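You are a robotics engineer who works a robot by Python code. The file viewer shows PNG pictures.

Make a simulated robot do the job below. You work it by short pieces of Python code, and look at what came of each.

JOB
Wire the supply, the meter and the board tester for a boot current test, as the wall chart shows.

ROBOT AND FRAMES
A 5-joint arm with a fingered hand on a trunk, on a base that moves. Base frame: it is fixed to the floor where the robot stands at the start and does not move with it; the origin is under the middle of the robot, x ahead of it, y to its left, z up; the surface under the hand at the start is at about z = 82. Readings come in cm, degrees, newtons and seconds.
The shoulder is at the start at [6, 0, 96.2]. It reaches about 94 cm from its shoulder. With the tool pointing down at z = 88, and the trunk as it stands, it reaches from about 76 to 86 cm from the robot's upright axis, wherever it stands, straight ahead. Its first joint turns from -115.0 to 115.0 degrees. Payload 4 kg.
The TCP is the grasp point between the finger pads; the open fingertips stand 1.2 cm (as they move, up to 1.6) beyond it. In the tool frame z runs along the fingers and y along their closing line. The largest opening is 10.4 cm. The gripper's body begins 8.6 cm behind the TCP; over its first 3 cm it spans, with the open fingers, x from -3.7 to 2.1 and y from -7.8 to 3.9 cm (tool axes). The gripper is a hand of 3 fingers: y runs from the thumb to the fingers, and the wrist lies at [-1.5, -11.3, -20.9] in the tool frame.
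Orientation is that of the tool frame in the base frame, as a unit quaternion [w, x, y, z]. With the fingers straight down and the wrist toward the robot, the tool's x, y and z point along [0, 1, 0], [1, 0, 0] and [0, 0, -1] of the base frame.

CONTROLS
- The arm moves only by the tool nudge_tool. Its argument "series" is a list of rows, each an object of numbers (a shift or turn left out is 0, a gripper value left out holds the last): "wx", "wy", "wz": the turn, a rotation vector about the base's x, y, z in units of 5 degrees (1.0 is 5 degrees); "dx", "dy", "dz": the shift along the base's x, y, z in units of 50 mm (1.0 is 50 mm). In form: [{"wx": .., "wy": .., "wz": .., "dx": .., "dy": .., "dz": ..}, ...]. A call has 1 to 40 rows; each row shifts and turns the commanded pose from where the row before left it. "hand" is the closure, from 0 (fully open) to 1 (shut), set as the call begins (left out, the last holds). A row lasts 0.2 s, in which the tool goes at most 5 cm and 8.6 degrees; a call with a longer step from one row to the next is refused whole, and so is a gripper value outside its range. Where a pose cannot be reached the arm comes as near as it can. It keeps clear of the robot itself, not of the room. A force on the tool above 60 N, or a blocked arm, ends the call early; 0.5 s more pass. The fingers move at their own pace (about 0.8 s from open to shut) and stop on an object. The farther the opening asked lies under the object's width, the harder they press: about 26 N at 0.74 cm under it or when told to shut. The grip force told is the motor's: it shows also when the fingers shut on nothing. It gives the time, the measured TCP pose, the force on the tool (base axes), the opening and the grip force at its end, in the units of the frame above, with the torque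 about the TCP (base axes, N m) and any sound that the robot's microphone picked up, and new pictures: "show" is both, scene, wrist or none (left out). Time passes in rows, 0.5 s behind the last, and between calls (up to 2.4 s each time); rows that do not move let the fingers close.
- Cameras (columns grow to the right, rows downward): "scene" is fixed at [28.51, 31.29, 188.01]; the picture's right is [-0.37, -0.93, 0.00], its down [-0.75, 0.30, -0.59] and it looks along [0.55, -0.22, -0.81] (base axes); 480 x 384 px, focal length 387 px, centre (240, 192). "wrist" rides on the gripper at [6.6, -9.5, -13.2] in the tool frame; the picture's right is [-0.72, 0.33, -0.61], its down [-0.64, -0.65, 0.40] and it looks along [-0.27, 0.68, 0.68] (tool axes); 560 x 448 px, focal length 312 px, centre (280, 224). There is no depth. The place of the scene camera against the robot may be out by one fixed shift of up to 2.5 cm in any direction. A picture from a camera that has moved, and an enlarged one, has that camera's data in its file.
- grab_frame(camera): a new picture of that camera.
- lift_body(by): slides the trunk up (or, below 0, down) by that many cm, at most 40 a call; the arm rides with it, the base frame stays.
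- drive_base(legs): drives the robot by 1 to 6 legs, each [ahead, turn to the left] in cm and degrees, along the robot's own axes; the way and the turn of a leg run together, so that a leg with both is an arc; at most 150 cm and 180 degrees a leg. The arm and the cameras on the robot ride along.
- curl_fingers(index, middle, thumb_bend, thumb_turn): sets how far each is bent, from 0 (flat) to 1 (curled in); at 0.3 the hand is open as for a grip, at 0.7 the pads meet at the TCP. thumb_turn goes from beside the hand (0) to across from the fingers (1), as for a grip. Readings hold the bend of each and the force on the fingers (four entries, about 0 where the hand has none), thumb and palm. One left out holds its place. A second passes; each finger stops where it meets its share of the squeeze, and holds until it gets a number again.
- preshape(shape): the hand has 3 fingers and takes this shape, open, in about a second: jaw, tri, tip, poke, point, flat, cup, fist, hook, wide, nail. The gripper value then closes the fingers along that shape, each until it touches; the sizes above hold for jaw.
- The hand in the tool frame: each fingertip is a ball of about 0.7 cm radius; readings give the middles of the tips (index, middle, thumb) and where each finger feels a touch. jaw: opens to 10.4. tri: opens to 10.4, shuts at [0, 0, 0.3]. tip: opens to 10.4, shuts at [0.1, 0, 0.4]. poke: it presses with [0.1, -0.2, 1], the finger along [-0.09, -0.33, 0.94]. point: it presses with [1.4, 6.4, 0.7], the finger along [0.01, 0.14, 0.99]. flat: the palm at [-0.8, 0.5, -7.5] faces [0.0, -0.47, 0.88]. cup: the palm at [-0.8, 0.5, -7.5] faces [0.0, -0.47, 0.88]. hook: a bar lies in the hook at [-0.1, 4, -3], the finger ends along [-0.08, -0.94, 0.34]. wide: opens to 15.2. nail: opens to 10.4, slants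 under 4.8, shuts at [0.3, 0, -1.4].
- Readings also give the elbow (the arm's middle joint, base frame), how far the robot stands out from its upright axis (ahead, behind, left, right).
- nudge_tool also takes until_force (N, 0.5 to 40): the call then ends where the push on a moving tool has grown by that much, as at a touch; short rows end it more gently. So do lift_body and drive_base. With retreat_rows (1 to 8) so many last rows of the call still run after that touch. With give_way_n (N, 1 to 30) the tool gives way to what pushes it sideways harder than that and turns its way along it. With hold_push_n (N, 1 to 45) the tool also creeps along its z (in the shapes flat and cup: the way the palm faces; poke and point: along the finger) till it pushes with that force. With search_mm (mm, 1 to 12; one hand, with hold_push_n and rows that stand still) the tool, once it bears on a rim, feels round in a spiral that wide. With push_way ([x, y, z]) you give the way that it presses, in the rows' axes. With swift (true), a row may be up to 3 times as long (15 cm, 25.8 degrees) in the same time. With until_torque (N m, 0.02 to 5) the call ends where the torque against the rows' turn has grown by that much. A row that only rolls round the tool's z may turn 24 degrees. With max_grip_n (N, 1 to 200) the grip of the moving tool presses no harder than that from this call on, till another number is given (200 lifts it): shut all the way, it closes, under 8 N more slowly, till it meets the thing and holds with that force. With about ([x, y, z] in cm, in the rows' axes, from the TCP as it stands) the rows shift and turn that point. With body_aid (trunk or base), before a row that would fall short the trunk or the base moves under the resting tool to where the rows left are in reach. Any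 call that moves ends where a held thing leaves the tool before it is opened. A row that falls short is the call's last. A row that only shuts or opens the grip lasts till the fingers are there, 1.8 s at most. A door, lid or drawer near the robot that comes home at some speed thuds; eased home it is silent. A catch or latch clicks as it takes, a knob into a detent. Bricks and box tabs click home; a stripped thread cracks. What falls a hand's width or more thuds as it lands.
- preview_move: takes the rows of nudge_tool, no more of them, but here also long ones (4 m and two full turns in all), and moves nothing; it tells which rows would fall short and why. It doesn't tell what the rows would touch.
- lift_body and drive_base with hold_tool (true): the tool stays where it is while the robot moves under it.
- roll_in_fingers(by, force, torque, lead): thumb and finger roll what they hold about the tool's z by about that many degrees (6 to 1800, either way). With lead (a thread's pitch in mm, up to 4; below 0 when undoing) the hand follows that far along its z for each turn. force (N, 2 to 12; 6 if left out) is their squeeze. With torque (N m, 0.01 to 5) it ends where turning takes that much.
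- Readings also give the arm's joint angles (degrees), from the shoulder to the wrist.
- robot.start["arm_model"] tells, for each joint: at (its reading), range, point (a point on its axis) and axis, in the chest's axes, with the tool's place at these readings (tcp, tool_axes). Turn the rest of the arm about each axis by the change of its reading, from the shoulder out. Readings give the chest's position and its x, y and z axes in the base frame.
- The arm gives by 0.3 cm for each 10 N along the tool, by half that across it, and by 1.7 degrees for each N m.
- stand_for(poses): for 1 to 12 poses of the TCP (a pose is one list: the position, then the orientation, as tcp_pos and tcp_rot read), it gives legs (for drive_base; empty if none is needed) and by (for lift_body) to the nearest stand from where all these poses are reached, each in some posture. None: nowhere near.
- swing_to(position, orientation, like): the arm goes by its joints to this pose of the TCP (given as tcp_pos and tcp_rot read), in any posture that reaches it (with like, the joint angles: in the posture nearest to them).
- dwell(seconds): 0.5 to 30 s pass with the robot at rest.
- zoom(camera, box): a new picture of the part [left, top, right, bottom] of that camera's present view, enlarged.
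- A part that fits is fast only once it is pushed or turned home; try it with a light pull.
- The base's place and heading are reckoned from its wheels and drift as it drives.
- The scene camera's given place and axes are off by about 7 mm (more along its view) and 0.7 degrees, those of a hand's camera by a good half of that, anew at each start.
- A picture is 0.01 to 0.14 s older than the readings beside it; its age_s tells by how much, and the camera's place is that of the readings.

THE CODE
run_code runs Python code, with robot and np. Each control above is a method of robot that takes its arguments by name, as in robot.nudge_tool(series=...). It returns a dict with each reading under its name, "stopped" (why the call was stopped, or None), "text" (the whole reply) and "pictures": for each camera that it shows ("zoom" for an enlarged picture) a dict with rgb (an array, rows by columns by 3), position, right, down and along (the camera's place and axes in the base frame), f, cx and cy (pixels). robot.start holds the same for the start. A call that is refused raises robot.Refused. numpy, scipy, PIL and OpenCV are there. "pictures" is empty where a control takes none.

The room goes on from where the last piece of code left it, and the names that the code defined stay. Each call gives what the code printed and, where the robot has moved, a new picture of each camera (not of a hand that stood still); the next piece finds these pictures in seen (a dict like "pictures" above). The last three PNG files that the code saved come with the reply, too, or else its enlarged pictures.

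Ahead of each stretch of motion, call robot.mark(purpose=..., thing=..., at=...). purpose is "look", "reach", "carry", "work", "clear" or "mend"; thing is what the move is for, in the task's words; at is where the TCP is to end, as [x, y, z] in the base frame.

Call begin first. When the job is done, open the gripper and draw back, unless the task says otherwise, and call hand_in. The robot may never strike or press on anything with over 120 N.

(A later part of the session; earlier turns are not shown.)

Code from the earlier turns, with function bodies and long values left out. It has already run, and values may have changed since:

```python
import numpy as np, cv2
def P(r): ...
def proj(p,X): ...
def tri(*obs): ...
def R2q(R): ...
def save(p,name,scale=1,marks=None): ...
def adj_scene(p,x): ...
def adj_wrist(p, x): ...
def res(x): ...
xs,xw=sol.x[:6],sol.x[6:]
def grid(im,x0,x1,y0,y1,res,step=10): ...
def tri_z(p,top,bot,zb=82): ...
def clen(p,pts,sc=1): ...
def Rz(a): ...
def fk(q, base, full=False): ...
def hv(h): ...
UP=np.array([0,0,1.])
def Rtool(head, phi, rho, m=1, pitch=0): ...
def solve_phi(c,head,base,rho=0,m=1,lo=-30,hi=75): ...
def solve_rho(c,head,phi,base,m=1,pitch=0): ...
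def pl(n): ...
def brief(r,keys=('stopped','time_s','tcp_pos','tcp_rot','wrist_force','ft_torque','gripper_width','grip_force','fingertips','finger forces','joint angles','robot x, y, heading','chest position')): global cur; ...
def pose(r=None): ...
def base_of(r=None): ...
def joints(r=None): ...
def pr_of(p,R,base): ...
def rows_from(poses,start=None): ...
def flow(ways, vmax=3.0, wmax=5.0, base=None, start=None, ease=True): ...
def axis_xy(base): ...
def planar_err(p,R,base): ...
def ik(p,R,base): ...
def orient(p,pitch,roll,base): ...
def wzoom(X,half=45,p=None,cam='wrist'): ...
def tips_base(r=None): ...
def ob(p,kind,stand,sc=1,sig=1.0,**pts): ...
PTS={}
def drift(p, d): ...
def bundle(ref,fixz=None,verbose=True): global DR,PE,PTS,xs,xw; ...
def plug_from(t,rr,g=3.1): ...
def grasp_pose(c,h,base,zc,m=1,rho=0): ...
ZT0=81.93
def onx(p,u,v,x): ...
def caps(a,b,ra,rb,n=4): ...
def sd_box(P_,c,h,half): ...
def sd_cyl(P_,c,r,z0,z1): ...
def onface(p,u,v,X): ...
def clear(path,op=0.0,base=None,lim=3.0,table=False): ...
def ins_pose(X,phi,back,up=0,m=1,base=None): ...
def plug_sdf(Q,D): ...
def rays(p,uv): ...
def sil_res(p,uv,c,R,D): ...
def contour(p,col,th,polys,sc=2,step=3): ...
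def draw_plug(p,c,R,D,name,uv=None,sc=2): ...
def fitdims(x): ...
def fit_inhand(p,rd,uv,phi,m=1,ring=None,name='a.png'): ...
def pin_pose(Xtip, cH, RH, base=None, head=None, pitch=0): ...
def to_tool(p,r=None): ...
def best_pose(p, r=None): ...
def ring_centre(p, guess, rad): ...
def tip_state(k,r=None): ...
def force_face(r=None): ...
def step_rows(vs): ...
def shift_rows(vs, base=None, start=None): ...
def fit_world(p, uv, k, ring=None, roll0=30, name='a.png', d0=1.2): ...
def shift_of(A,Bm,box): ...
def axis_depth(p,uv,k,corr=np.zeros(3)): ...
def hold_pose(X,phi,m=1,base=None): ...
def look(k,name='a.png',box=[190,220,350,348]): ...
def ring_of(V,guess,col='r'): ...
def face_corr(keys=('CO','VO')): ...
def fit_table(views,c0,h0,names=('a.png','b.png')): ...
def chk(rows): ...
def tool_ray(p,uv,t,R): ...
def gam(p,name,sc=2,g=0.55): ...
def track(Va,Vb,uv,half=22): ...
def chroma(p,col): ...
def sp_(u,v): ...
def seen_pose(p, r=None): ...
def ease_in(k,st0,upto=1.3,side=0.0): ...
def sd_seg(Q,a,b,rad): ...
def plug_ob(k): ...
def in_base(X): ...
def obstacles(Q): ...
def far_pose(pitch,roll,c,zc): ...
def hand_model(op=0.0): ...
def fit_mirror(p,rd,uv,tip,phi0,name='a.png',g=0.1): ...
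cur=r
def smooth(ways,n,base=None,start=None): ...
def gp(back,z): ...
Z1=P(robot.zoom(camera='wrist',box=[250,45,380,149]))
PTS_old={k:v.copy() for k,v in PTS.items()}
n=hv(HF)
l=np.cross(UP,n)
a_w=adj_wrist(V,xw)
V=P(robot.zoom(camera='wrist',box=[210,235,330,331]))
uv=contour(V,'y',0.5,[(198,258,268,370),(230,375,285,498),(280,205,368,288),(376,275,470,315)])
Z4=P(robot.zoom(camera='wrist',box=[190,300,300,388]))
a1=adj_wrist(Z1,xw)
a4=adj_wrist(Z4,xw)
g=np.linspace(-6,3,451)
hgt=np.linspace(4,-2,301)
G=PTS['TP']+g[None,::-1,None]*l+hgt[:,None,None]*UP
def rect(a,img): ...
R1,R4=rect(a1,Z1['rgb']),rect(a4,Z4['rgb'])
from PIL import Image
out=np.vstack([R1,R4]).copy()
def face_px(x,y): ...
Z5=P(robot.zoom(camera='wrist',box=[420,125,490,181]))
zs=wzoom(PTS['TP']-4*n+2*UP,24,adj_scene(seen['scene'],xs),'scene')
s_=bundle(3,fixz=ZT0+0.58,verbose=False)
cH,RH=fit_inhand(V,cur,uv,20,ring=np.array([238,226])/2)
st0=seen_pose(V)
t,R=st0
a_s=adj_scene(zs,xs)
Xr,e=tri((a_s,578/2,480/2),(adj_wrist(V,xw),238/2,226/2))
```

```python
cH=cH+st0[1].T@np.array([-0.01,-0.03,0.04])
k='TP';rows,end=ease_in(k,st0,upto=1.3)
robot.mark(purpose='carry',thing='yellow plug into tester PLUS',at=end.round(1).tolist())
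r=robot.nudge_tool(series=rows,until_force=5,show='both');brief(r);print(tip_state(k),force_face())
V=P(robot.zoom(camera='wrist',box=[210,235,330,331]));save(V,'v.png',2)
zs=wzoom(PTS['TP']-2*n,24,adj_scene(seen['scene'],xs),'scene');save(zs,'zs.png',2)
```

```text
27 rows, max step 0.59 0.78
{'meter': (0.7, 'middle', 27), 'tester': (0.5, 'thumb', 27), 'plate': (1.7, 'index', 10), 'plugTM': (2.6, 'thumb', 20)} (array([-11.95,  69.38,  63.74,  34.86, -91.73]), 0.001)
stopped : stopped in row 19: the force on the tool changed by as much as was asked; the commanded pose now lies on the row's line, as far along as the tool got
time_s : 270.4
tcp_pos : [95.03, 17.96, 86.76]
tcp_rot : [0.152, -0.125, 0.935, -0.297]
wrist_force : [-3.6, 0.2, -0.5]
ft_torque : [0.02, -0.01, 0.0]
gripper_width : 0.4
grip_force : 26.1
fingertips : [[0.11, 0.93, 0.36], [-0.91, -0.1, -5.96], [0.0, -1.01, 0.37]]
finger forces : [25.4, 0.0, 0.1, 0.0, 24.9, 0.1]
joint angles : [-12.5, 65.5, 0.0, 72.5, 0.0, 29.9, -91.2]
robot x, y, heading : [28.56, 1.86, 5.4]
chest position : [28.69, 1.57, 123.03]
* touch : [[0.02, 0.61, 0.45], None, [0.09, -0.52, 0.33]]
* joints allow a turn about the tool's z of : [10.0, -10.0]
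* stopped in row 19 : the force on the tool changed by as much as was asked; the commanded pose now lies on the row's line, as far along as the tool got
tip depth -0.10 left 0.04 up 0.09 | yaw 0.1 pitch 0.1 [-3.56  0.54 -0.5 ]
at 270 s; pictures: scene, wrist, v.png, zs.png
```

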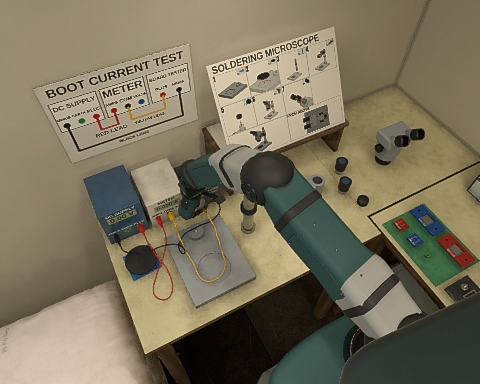

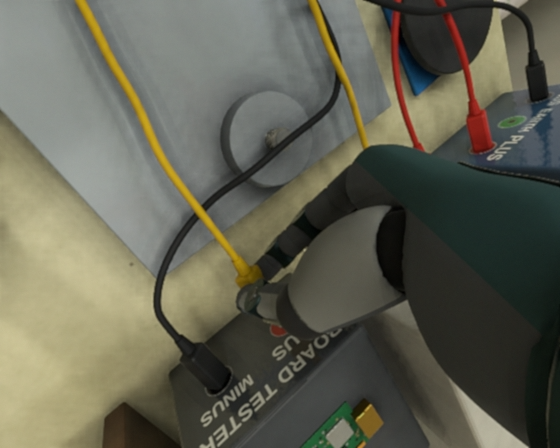

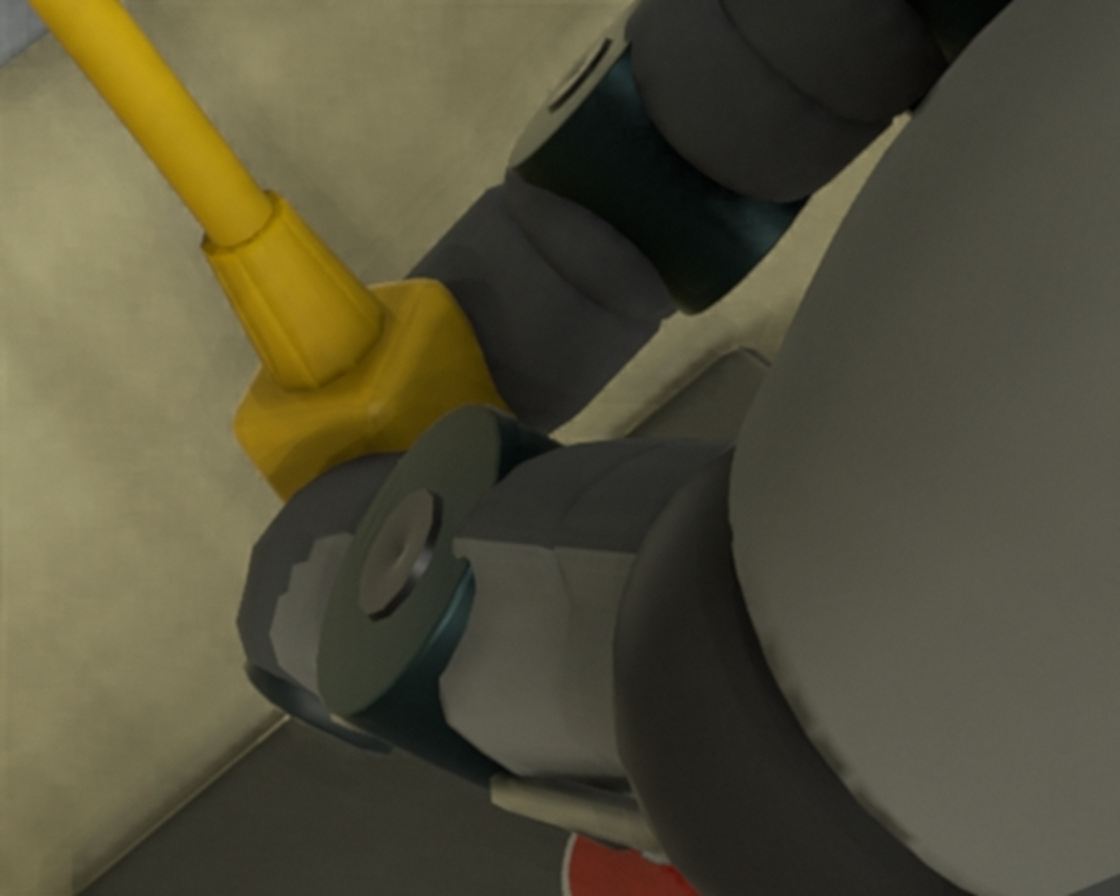

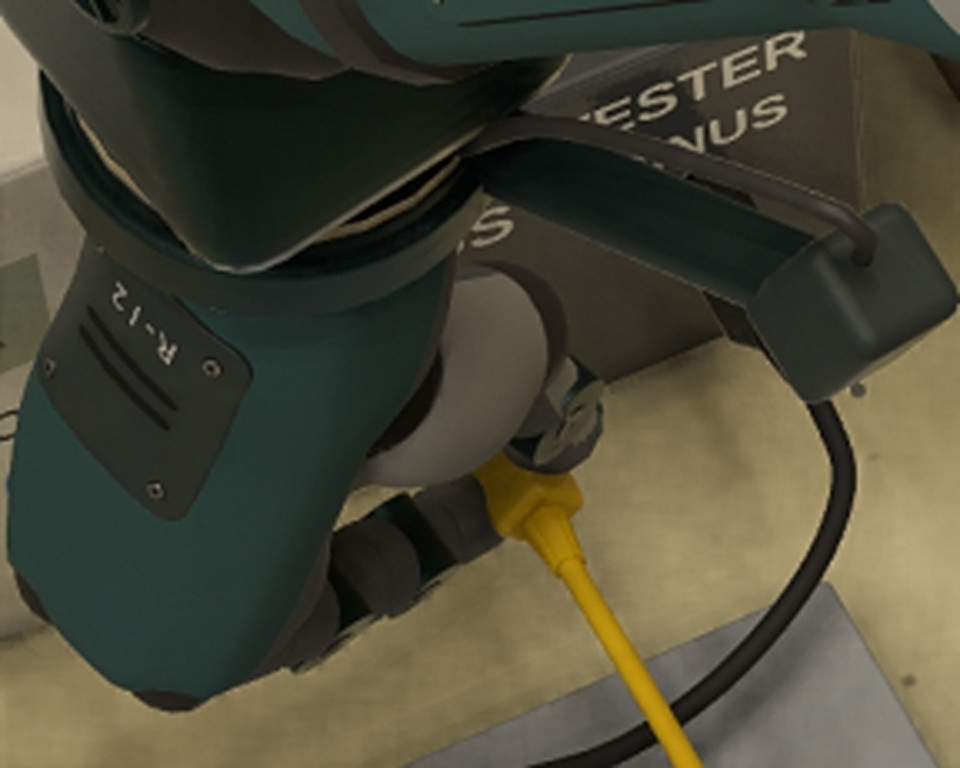

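```python
Z4=P(robot.zoom(camera='wrist',box=[250,305,320,361]));save(Z4,'z4.png',2)
a4=adj_wrist(Z4,xw);a1=adj_wrist(Z1,xw)
g=np.linspace(-3,3,601);hgt=np.linspace(3,-2,501);G=PTS['TP']+g[None,::-1,None]*l+hgt[:,None,None]*UP
R1,R4=rect(a1,Z1['rgb']),rect(a4,Z4['rgb']);out=np.hstack([R1,R4]).copy()
for x0 in (0,601): cv2.drawMarker(out,(300+x0,300),(0,255,0),cv2.MARKER_CROSS,260,1)
Image.fromarray(out).save('rect.png')
uv=contour(V,'y',0.5,[(198,255,266,364),(230,370,283,492),(280,200,366,283),(374,270,470,312)])
cH0,RH0=cH.copy(),RH.copy()
cH,RH=fit_inhand(V,cur,uv,18,ring=np.array([238,220])/2)
print(tip_state(k))
a_s=adj_scene(zs,xs);t,R=best_pose(V)
print('ring model',proj(a_s,t+R@(cH-2.42*RH[:,0]))*2,'ring on axis',proj(a_s,PTS['TP']-5.42*n)*2,'seen (570,565)')
print('ring from scene',(onface(a_s,570/2,565/2,PTS['TP']-5.42*n)-(PTS['TP']-5.42*n))@np.stack([n,l,UP],1))
print('ring from wrist',(onface(adj_wrist(V,xw),238/2,220/2,PTS['TP']-5.42*n)-(PTS['TP']-5.42*n))@np.stack([n,l,UP],1))
print('cam',np.array(V['position'])-PTS['TP'])
```

```text
centre [-0.19 -0.01  0.91] roll,pitch,yaw [-2.37  1.55 -3.15] +- [0.03 0.05 0.08 2.69 1.36 1.24] axis [-0.94 -0.06  0.33] tip [-3.01 -0.18  1.91] rms 0.32
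tip depth -0.14 left 0.04 up -0.08 | yaw -0.4 pitch -1.6
ring model [575.36 574.21] ring on axis [572.59 567.24] seen (570,565)
ring from scene [-0.    0.05  0.08]
ring from wrist [-0.   -0.03 -0.3 ]
cam [-13.01  -2.83  14.98]
at 270 s; pictures: z4.png, rect.png, a.png
```

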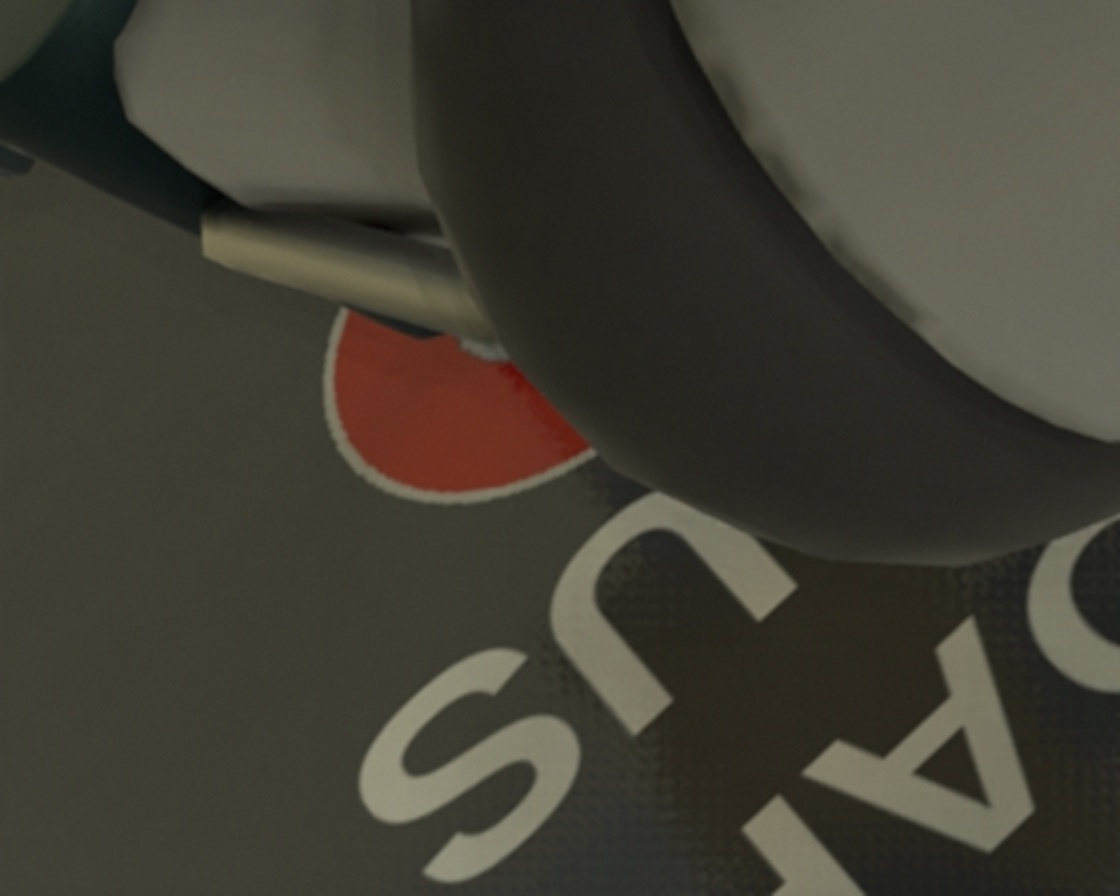

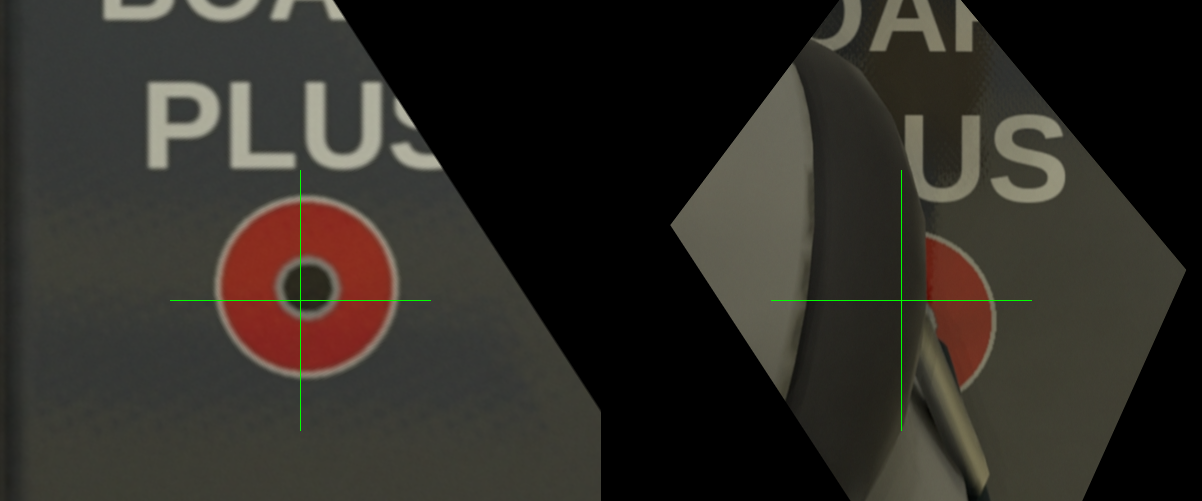

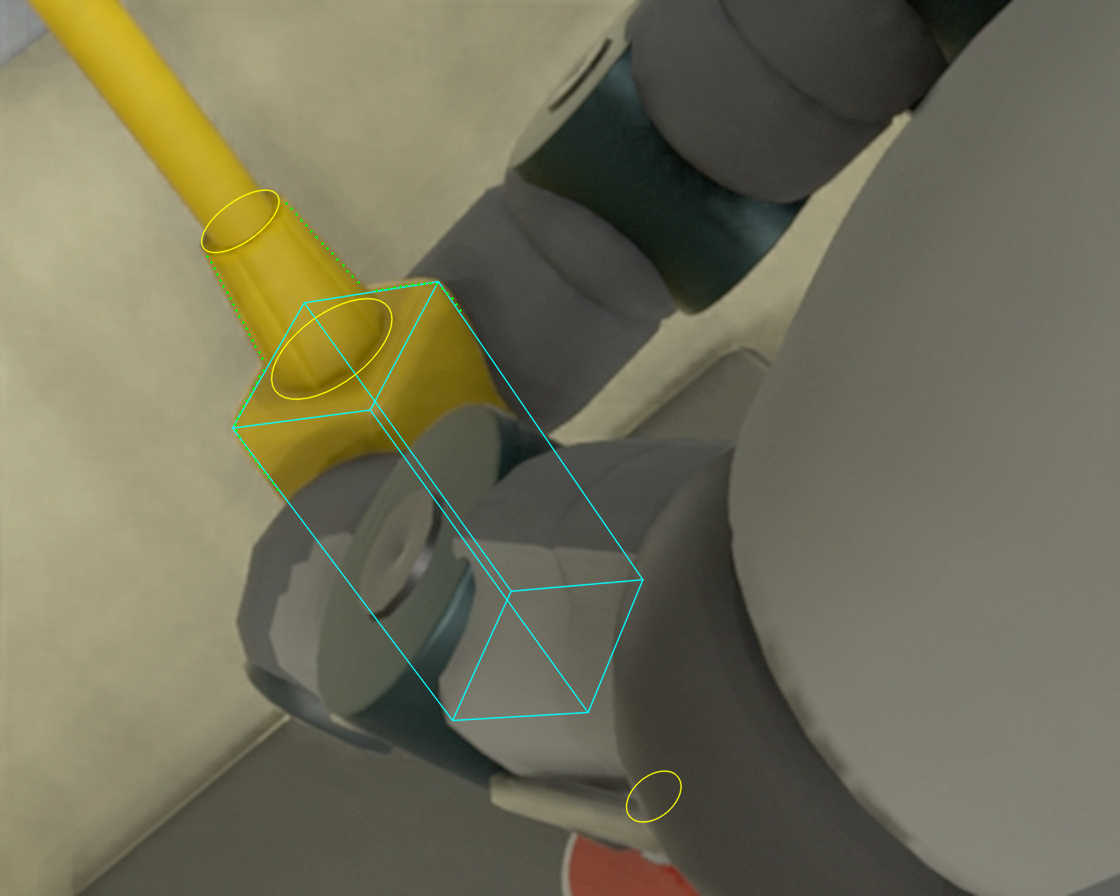

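```python
robot.mark(purpose='mend',thing='slide the yellow pin into tester PLUS',at=(pose()[0]+1.0*n-0.1*l+0.08*UP).round(1).tolist())
rows=step_rows([-0.04*l+0.03*UP]*3)+[dict()]*3
r=robot.nudge_tool(series=rows,hold_push_n=3,push_way=[float(v) for v in n],show='wrist');brief(r);print(tip_state(k),force_face())
V=P(robot.zoom(camera='wrist',box=[210,235,330,331]));save(V,'v.png',2)
```

```text
stopped : None
time_s : 271.8
tcp_pos : [95.13, 17.79, 86.63]
tcp_rot : [0.152, -0.125, 0.935, -0.297]
wrist_force : [-3.2, 0.8, 0.4]
ft_torque : [0.04, 0.02, 0.02]
gripper_width : 0.4
grip_force : 25.7
fingertips : [[0.11, 0.93, 0.36], [-0.91, -0.1, -5.96], [0.0, -1.01, 0.37]]
finger forces : [25.1, 0.1, 0.1, 0.1, 24.4, 0.0]
joint angles : [-12.4, 65.4, 0.0, 72.6, 0.0, 29.9, -91.3]
robot x, y, heading : [28.56, 1.86, 5.4]
chest position : [28.7, 1.57, 123.03]
* mean force : [-3.07, 0.82, 0.21]
* touch : [[0.11, 0.53, 0.45], None, [0.16, -0.5, 0.26]]
* joints allow a turn about the tool's z of : [10.0, -10.0]
tip depth -0.06 left -0.13 up -0.21 | yaw -0.4 pitch -1.6 [-2.98  1.11  0.21]
at 272 s; pictures: scene, wrist, v.png
```

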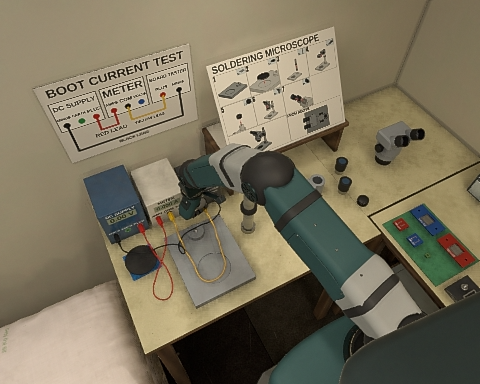

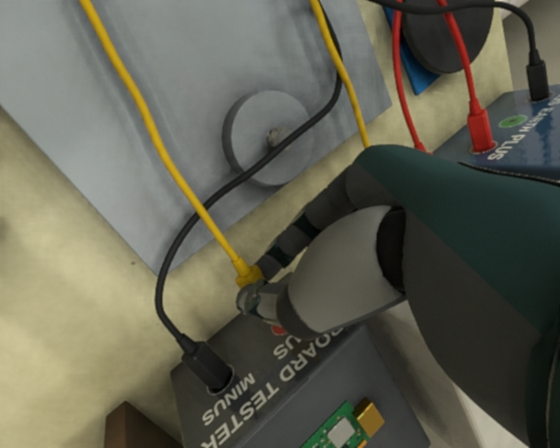

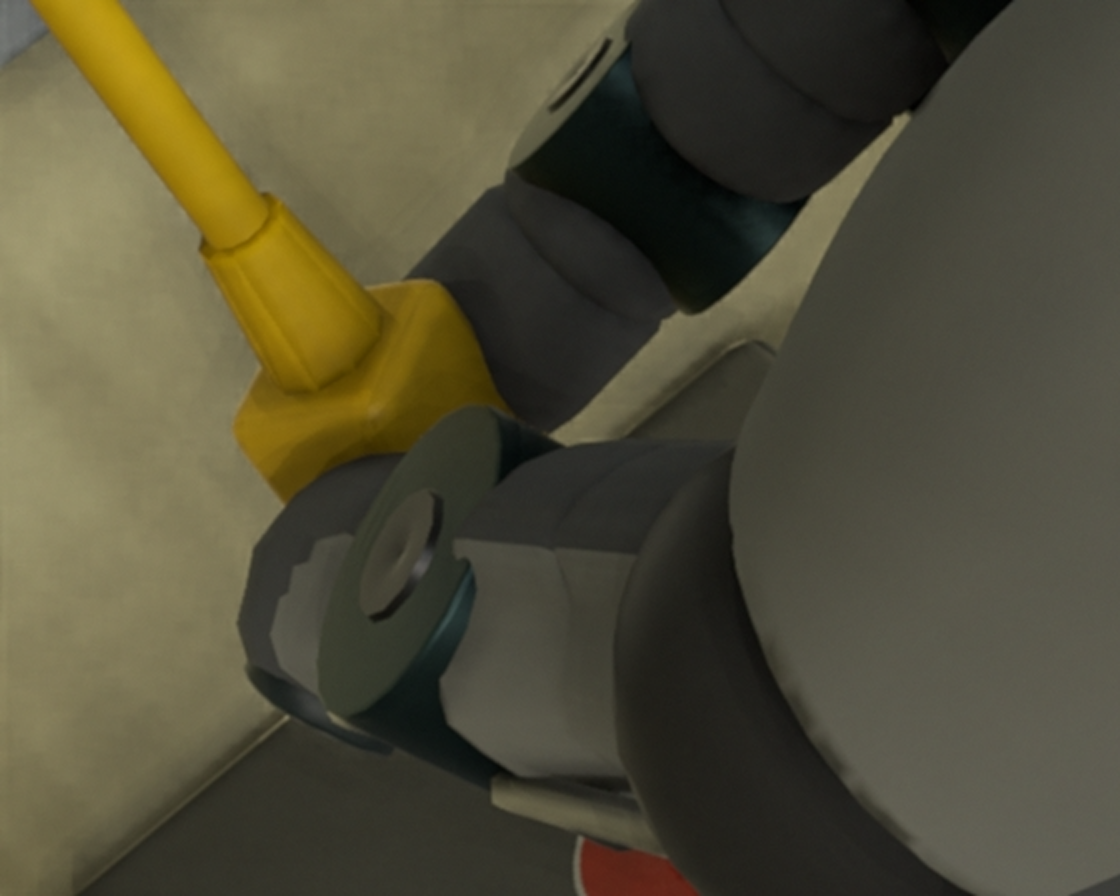

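```python
Z4b=P(robot.zoom(camera='wrist',box=[250,305,320,361]))
a4b=adj_wrist(Z4b,xw);a4b_same=dict(a4)
R4b=rect(a4,Z4b['rgb'])   # same camera data as before: the shift is the hand's true motion
A_=dict(rgb=R4);B_=dict(rgb=R4b);print('letters shift on the face (cm): right, down',shift_of(A_,B_,(330,20,470,210))/100)
print('camera moved',np.array(Z4b['position'])-np.array(Z4['position']))
Zp=P(robot.zoom(camera='wrist',box=[224,248,272,292]));save(Zp,'zp.png',2)
zs2=wzoom(PTS['TP']-2*n,24,adj_scene(seen['scene'],xs),'scene');save(zs2,'zs.png',2)
print('hand shift in scene px',shift_of(zs,zs2,(20,110,180,300))*2,'plug',shift_of(zs,zs2,(240,235,310,300))*2)
for nm,v in (('n',n),('l',l),('up',UP)): print(nm,(proj(a_s,PTS['TP']-5*n+v)-proj(a_s,PTS['TP']-5*n))*2)
```

```text
letters shift on the face (cm): right, down [-0.1 -0. ]
camera moved [ 0.1  -0.01  0.08]
hand shift in scene px [ 6.66 -2.57] plug [ 6.39 -2.99]
n [-26.64 -47.46]
l [-58.47  24.91]
up [ -4.47 -35.29]
at 272 s; pictures: zp.png, zs.png
```

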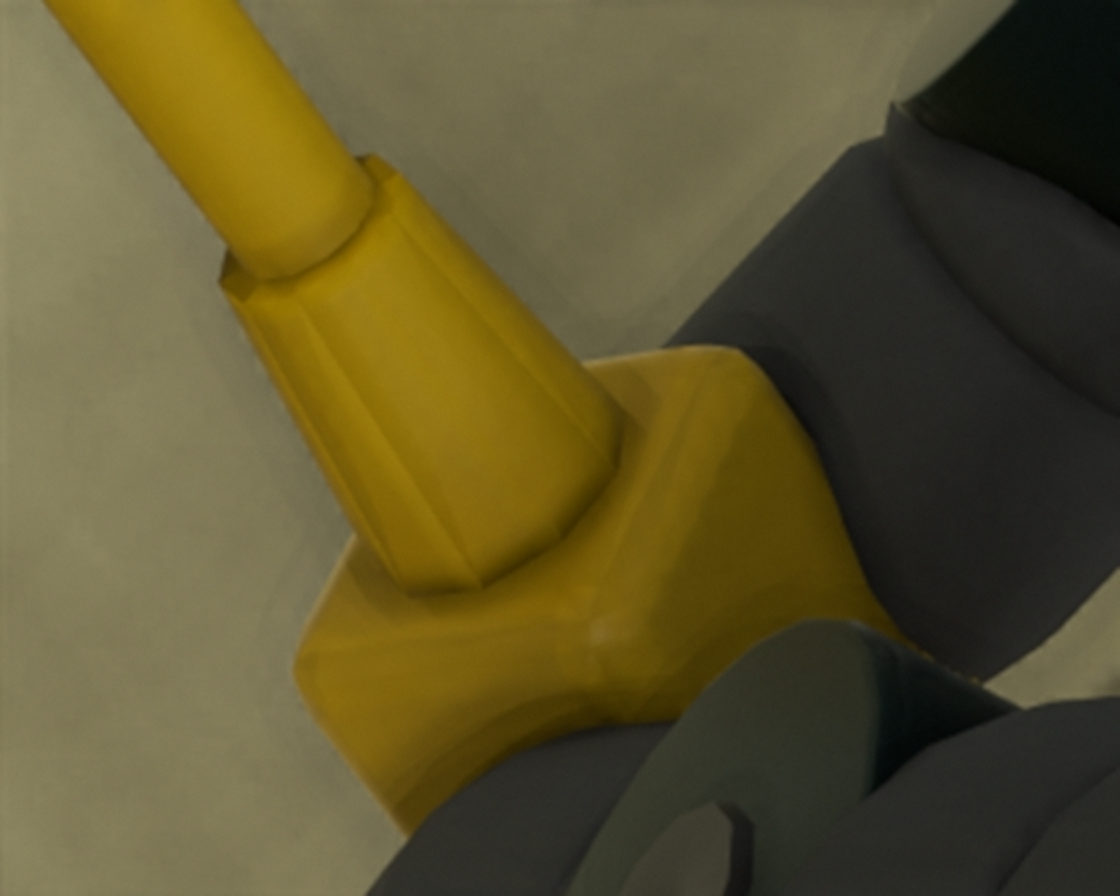

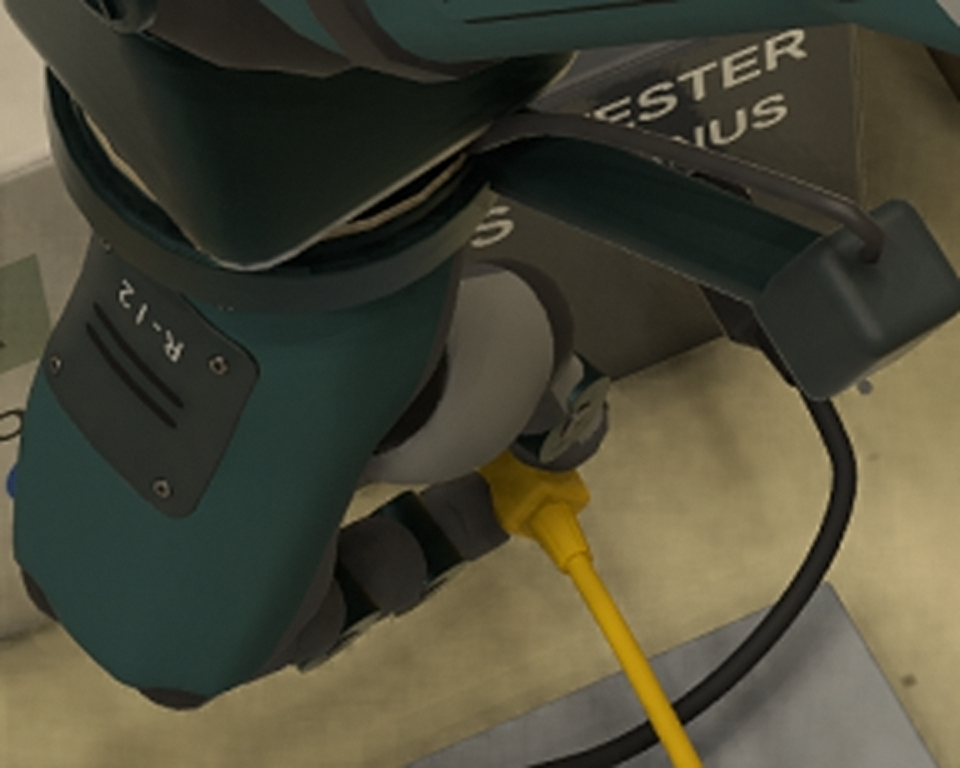

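```python
rows=step_rows([0.06*UP]*4)+[dict()]*3
r=robot.nudge_tool(series=rows,hold_push_n=3,push_way=[float(v) for v in n],show='wrist');brief(r);print(tip_state(k),force_face())
V=P(robot.zoom(camera='wrist',box=[210,235,330,331]));save(V,'v.png',2)
Z4c=P(robot.zoom(camera='wrist',box=[250,305,320,361]));R4c=rect(a4,Z4c['rgb'])
zs3=P(robot.zoom(camera='scene',box=[177,183,225,221])) if False else wzoom(PTS['TP']-2*n,24,adj_scene(seen['scene'],xs),'scene');save(zs3,'zs.png',2)
try: print('letters shift (cm): right, down',shift_of(A_,dict(rgb=R4c),(330,20,470,210))/100,'hand in scene px',shift_of(zs,zs3,(20,110,180,300))*2)
except Exception as e: print('no match')
```

```text
stopped : None
time_s : 273.4
tcp_pos : [95.2, 17.67, 86.92]
tcp_rot : [0.152, -0.125, 0.935, -0.297]
wrist_force : [-3.0, 0.3, 0.1]
ft_torque : [-0.01, 0.01, 0.01]
gripper_width : 0.4
grip_force : 26.2
fingertips : [[0.11, 0.93, 0.36], [-0.91, -0.1, -5.96], [0.0, -1.01, 0.37]]
finger forces : [25.0, 0.0, 0.0, 0.0, 24.5, 0.1]
joint angles : [-12.4, 65.0, 0.0, 72.8, 0.0, 30.1, -91.4]
robot x, y, heading : [28.56, 1.86, 5.4]
chest position : [28.7, 1.56, 123.03]
* mean force : [-2.29, 0.17, -0.63]
* touch : [[0.12, 0.54, 0.35], None, [0.11, -0.61, 0.31]]
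* joints allow a turn about the tool's z of : [10.0, -10.0]
tip depth 0.00 left -0.26 up 0.08 | yaw -0.4 pitch -1.6 [-2.26  0.39 -0.63]
letters shift (cm): right, down [0.01 0.02] hand in scene px [  8.42 -18.7 ]
at 273 s; pictures: scene, wrist, v.png, zs.png
```

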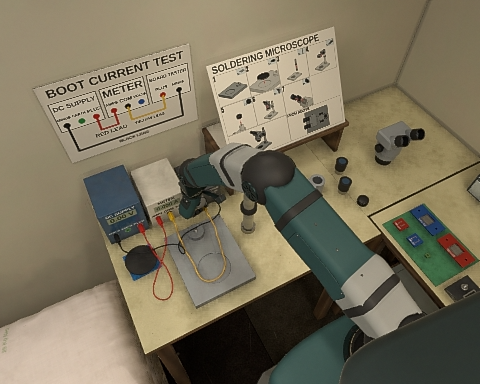

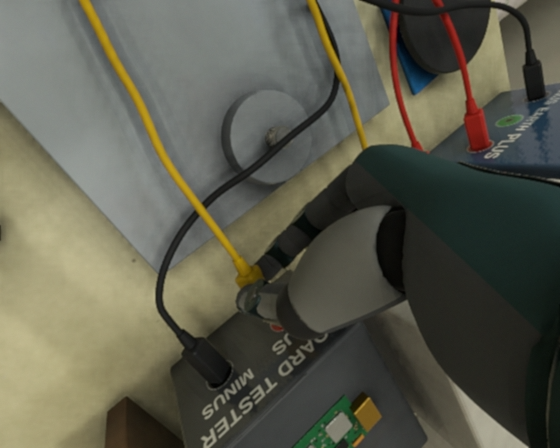

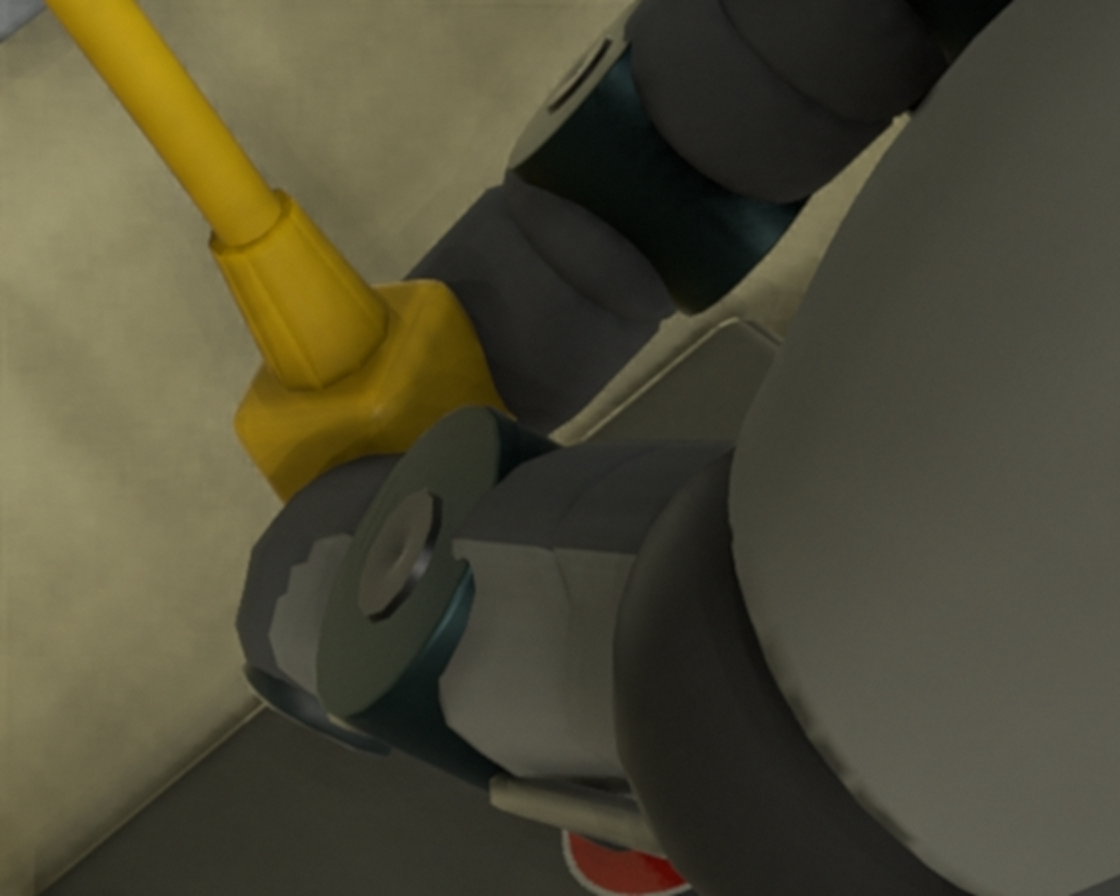

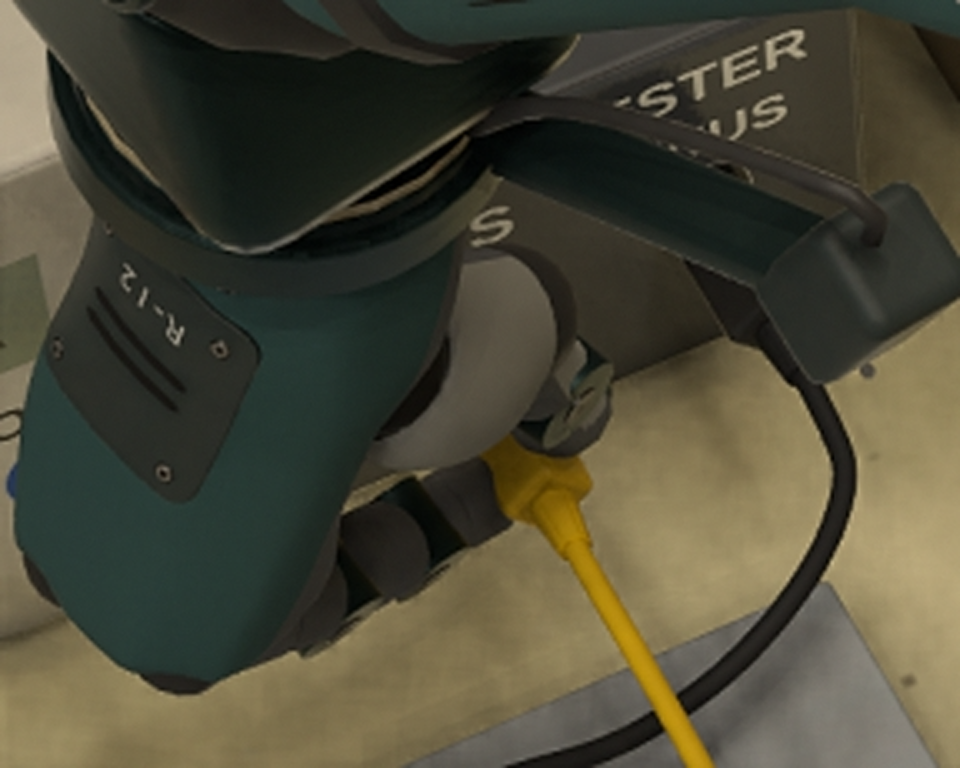

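```python
Zq=P(robot.zoom(camera='wrist',box=[224,248,272,292]));save(Zq,'zq.png',2)
out=np.hstack([R4[:,200:],R4b[:,200:],R4c[:,200:]]).copy()
for x0 in (0,401,802): cv2.drawMarker(out,(100+x0,300),(0,255,0),cv2.MARKER_CROSS,200,1)
Image.fromarray(out).save('rect.png')
uv=contour(V,'y',0.5,[(203,252,268,362),(230,370,283,494),(292,197,372,280),(378,270,472,314)])
cH,RH=fit_inhand(V,cur,uv,20,ring=np.array([249,215.5])/2)
print(tip_state(k))
```

```text
centre [-0.16 -0.05  0.89] roll,pitch,yaw [-2.48  1.72 -3.41] +- [0.03 0.05 0.08 2.59 1.45 1.46] axis [-0.93 -0.06  0.37] tip [-2.95 -0.23  1.99] rms 0.32
tip depth -0.03 left -0.36 up 0.03 | yaw -1.9 pitch -3.2
at 273 s; pictures: zq.png, rect.png, a.png
```

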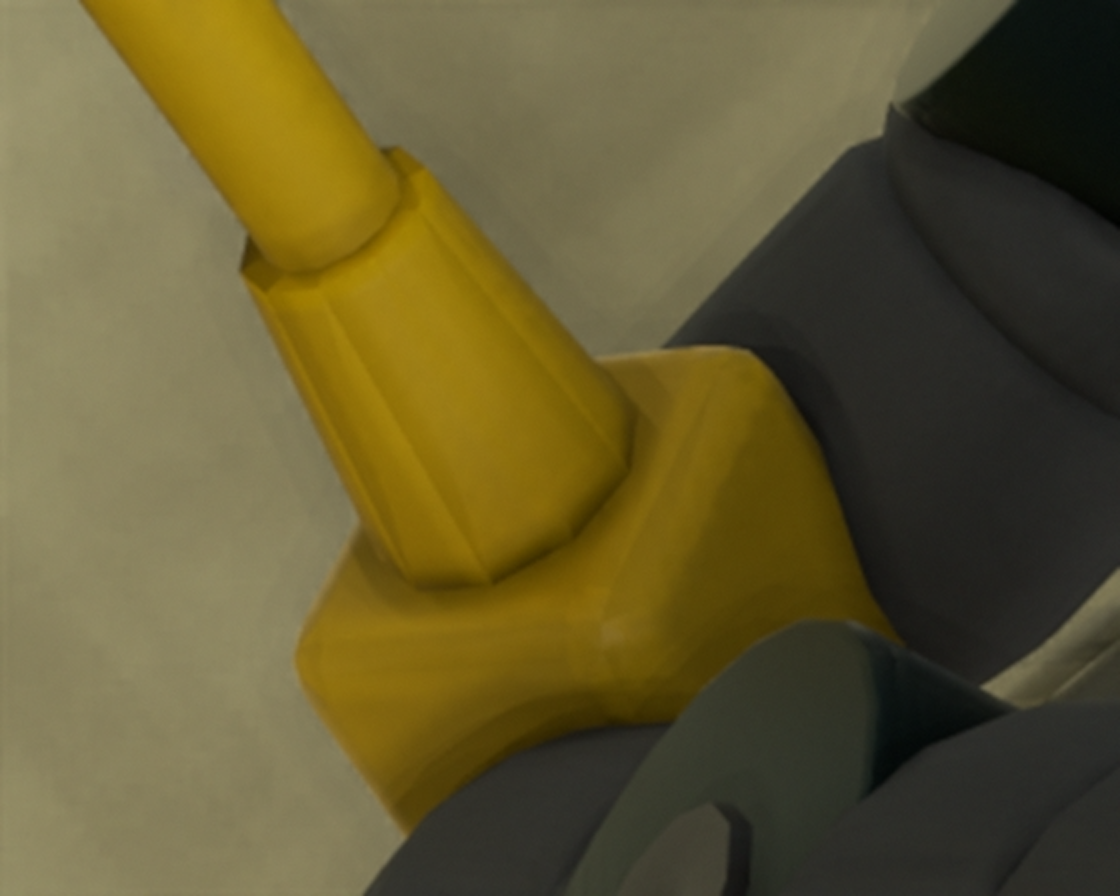

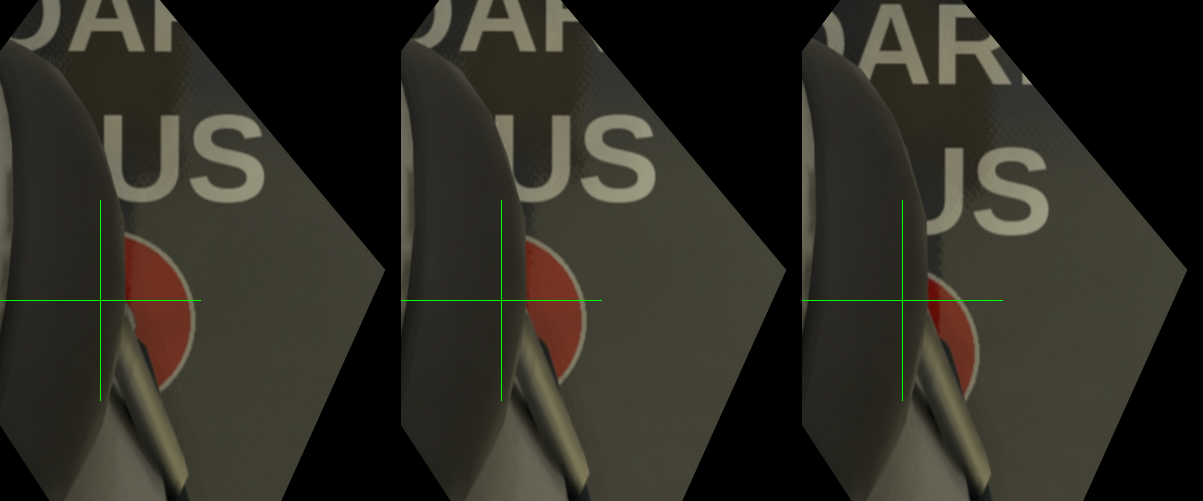

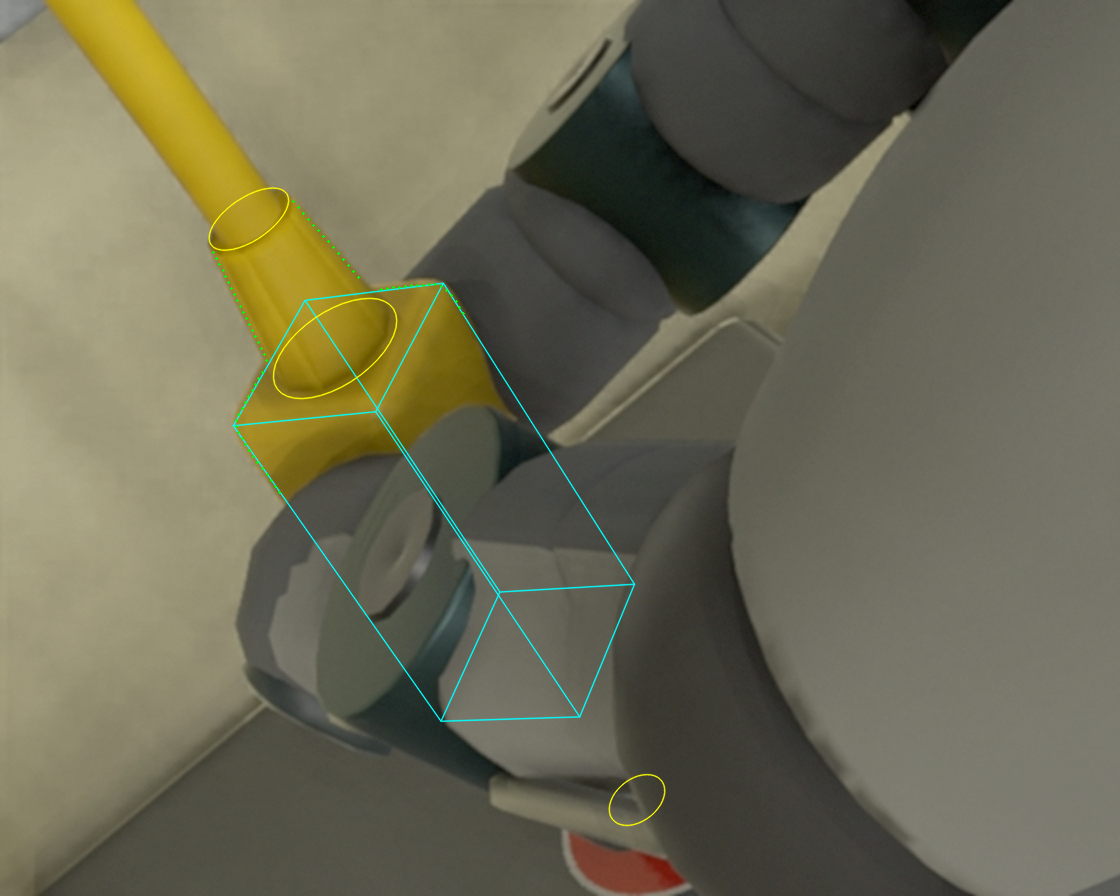

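```python
def crop(p,box,sc,name,lo=None):
    x0,y0,x1,y1=box;im=p['rgb'][y0:y1,x0:x1].astype(np.float32)
    im=cv2.resize(im,None,fx=sc,fy=sc,interpolation=cv2.INTER_CUBIC);bl=cv2.GaussianBlur(im,(0,0),3*sc);im=np.clip(im+2.2*(im-bl),0,255)
    im=np.clip(im*255/np.percentile(im,99.5),0,255).astype(np.uint8)
    Image.fromarray(im).save(name);return im
T0=a_w;print(T0['f'],T0['position'])
crop(T0,(105,40,275,200),6,'t0.png');crop(Zq,(105,55,345,315),4,'t1.png');crop(T0,(320,280,440,420),6,'t2.png');print(Zq['rgb'].shape,Zq['f'])
```

```text
1943.5 [ 64.96   0.14 102.76]
(448, 560, 3) 3180.2
at 273 s; pictures: t0.png, t1.png, t2.png
```

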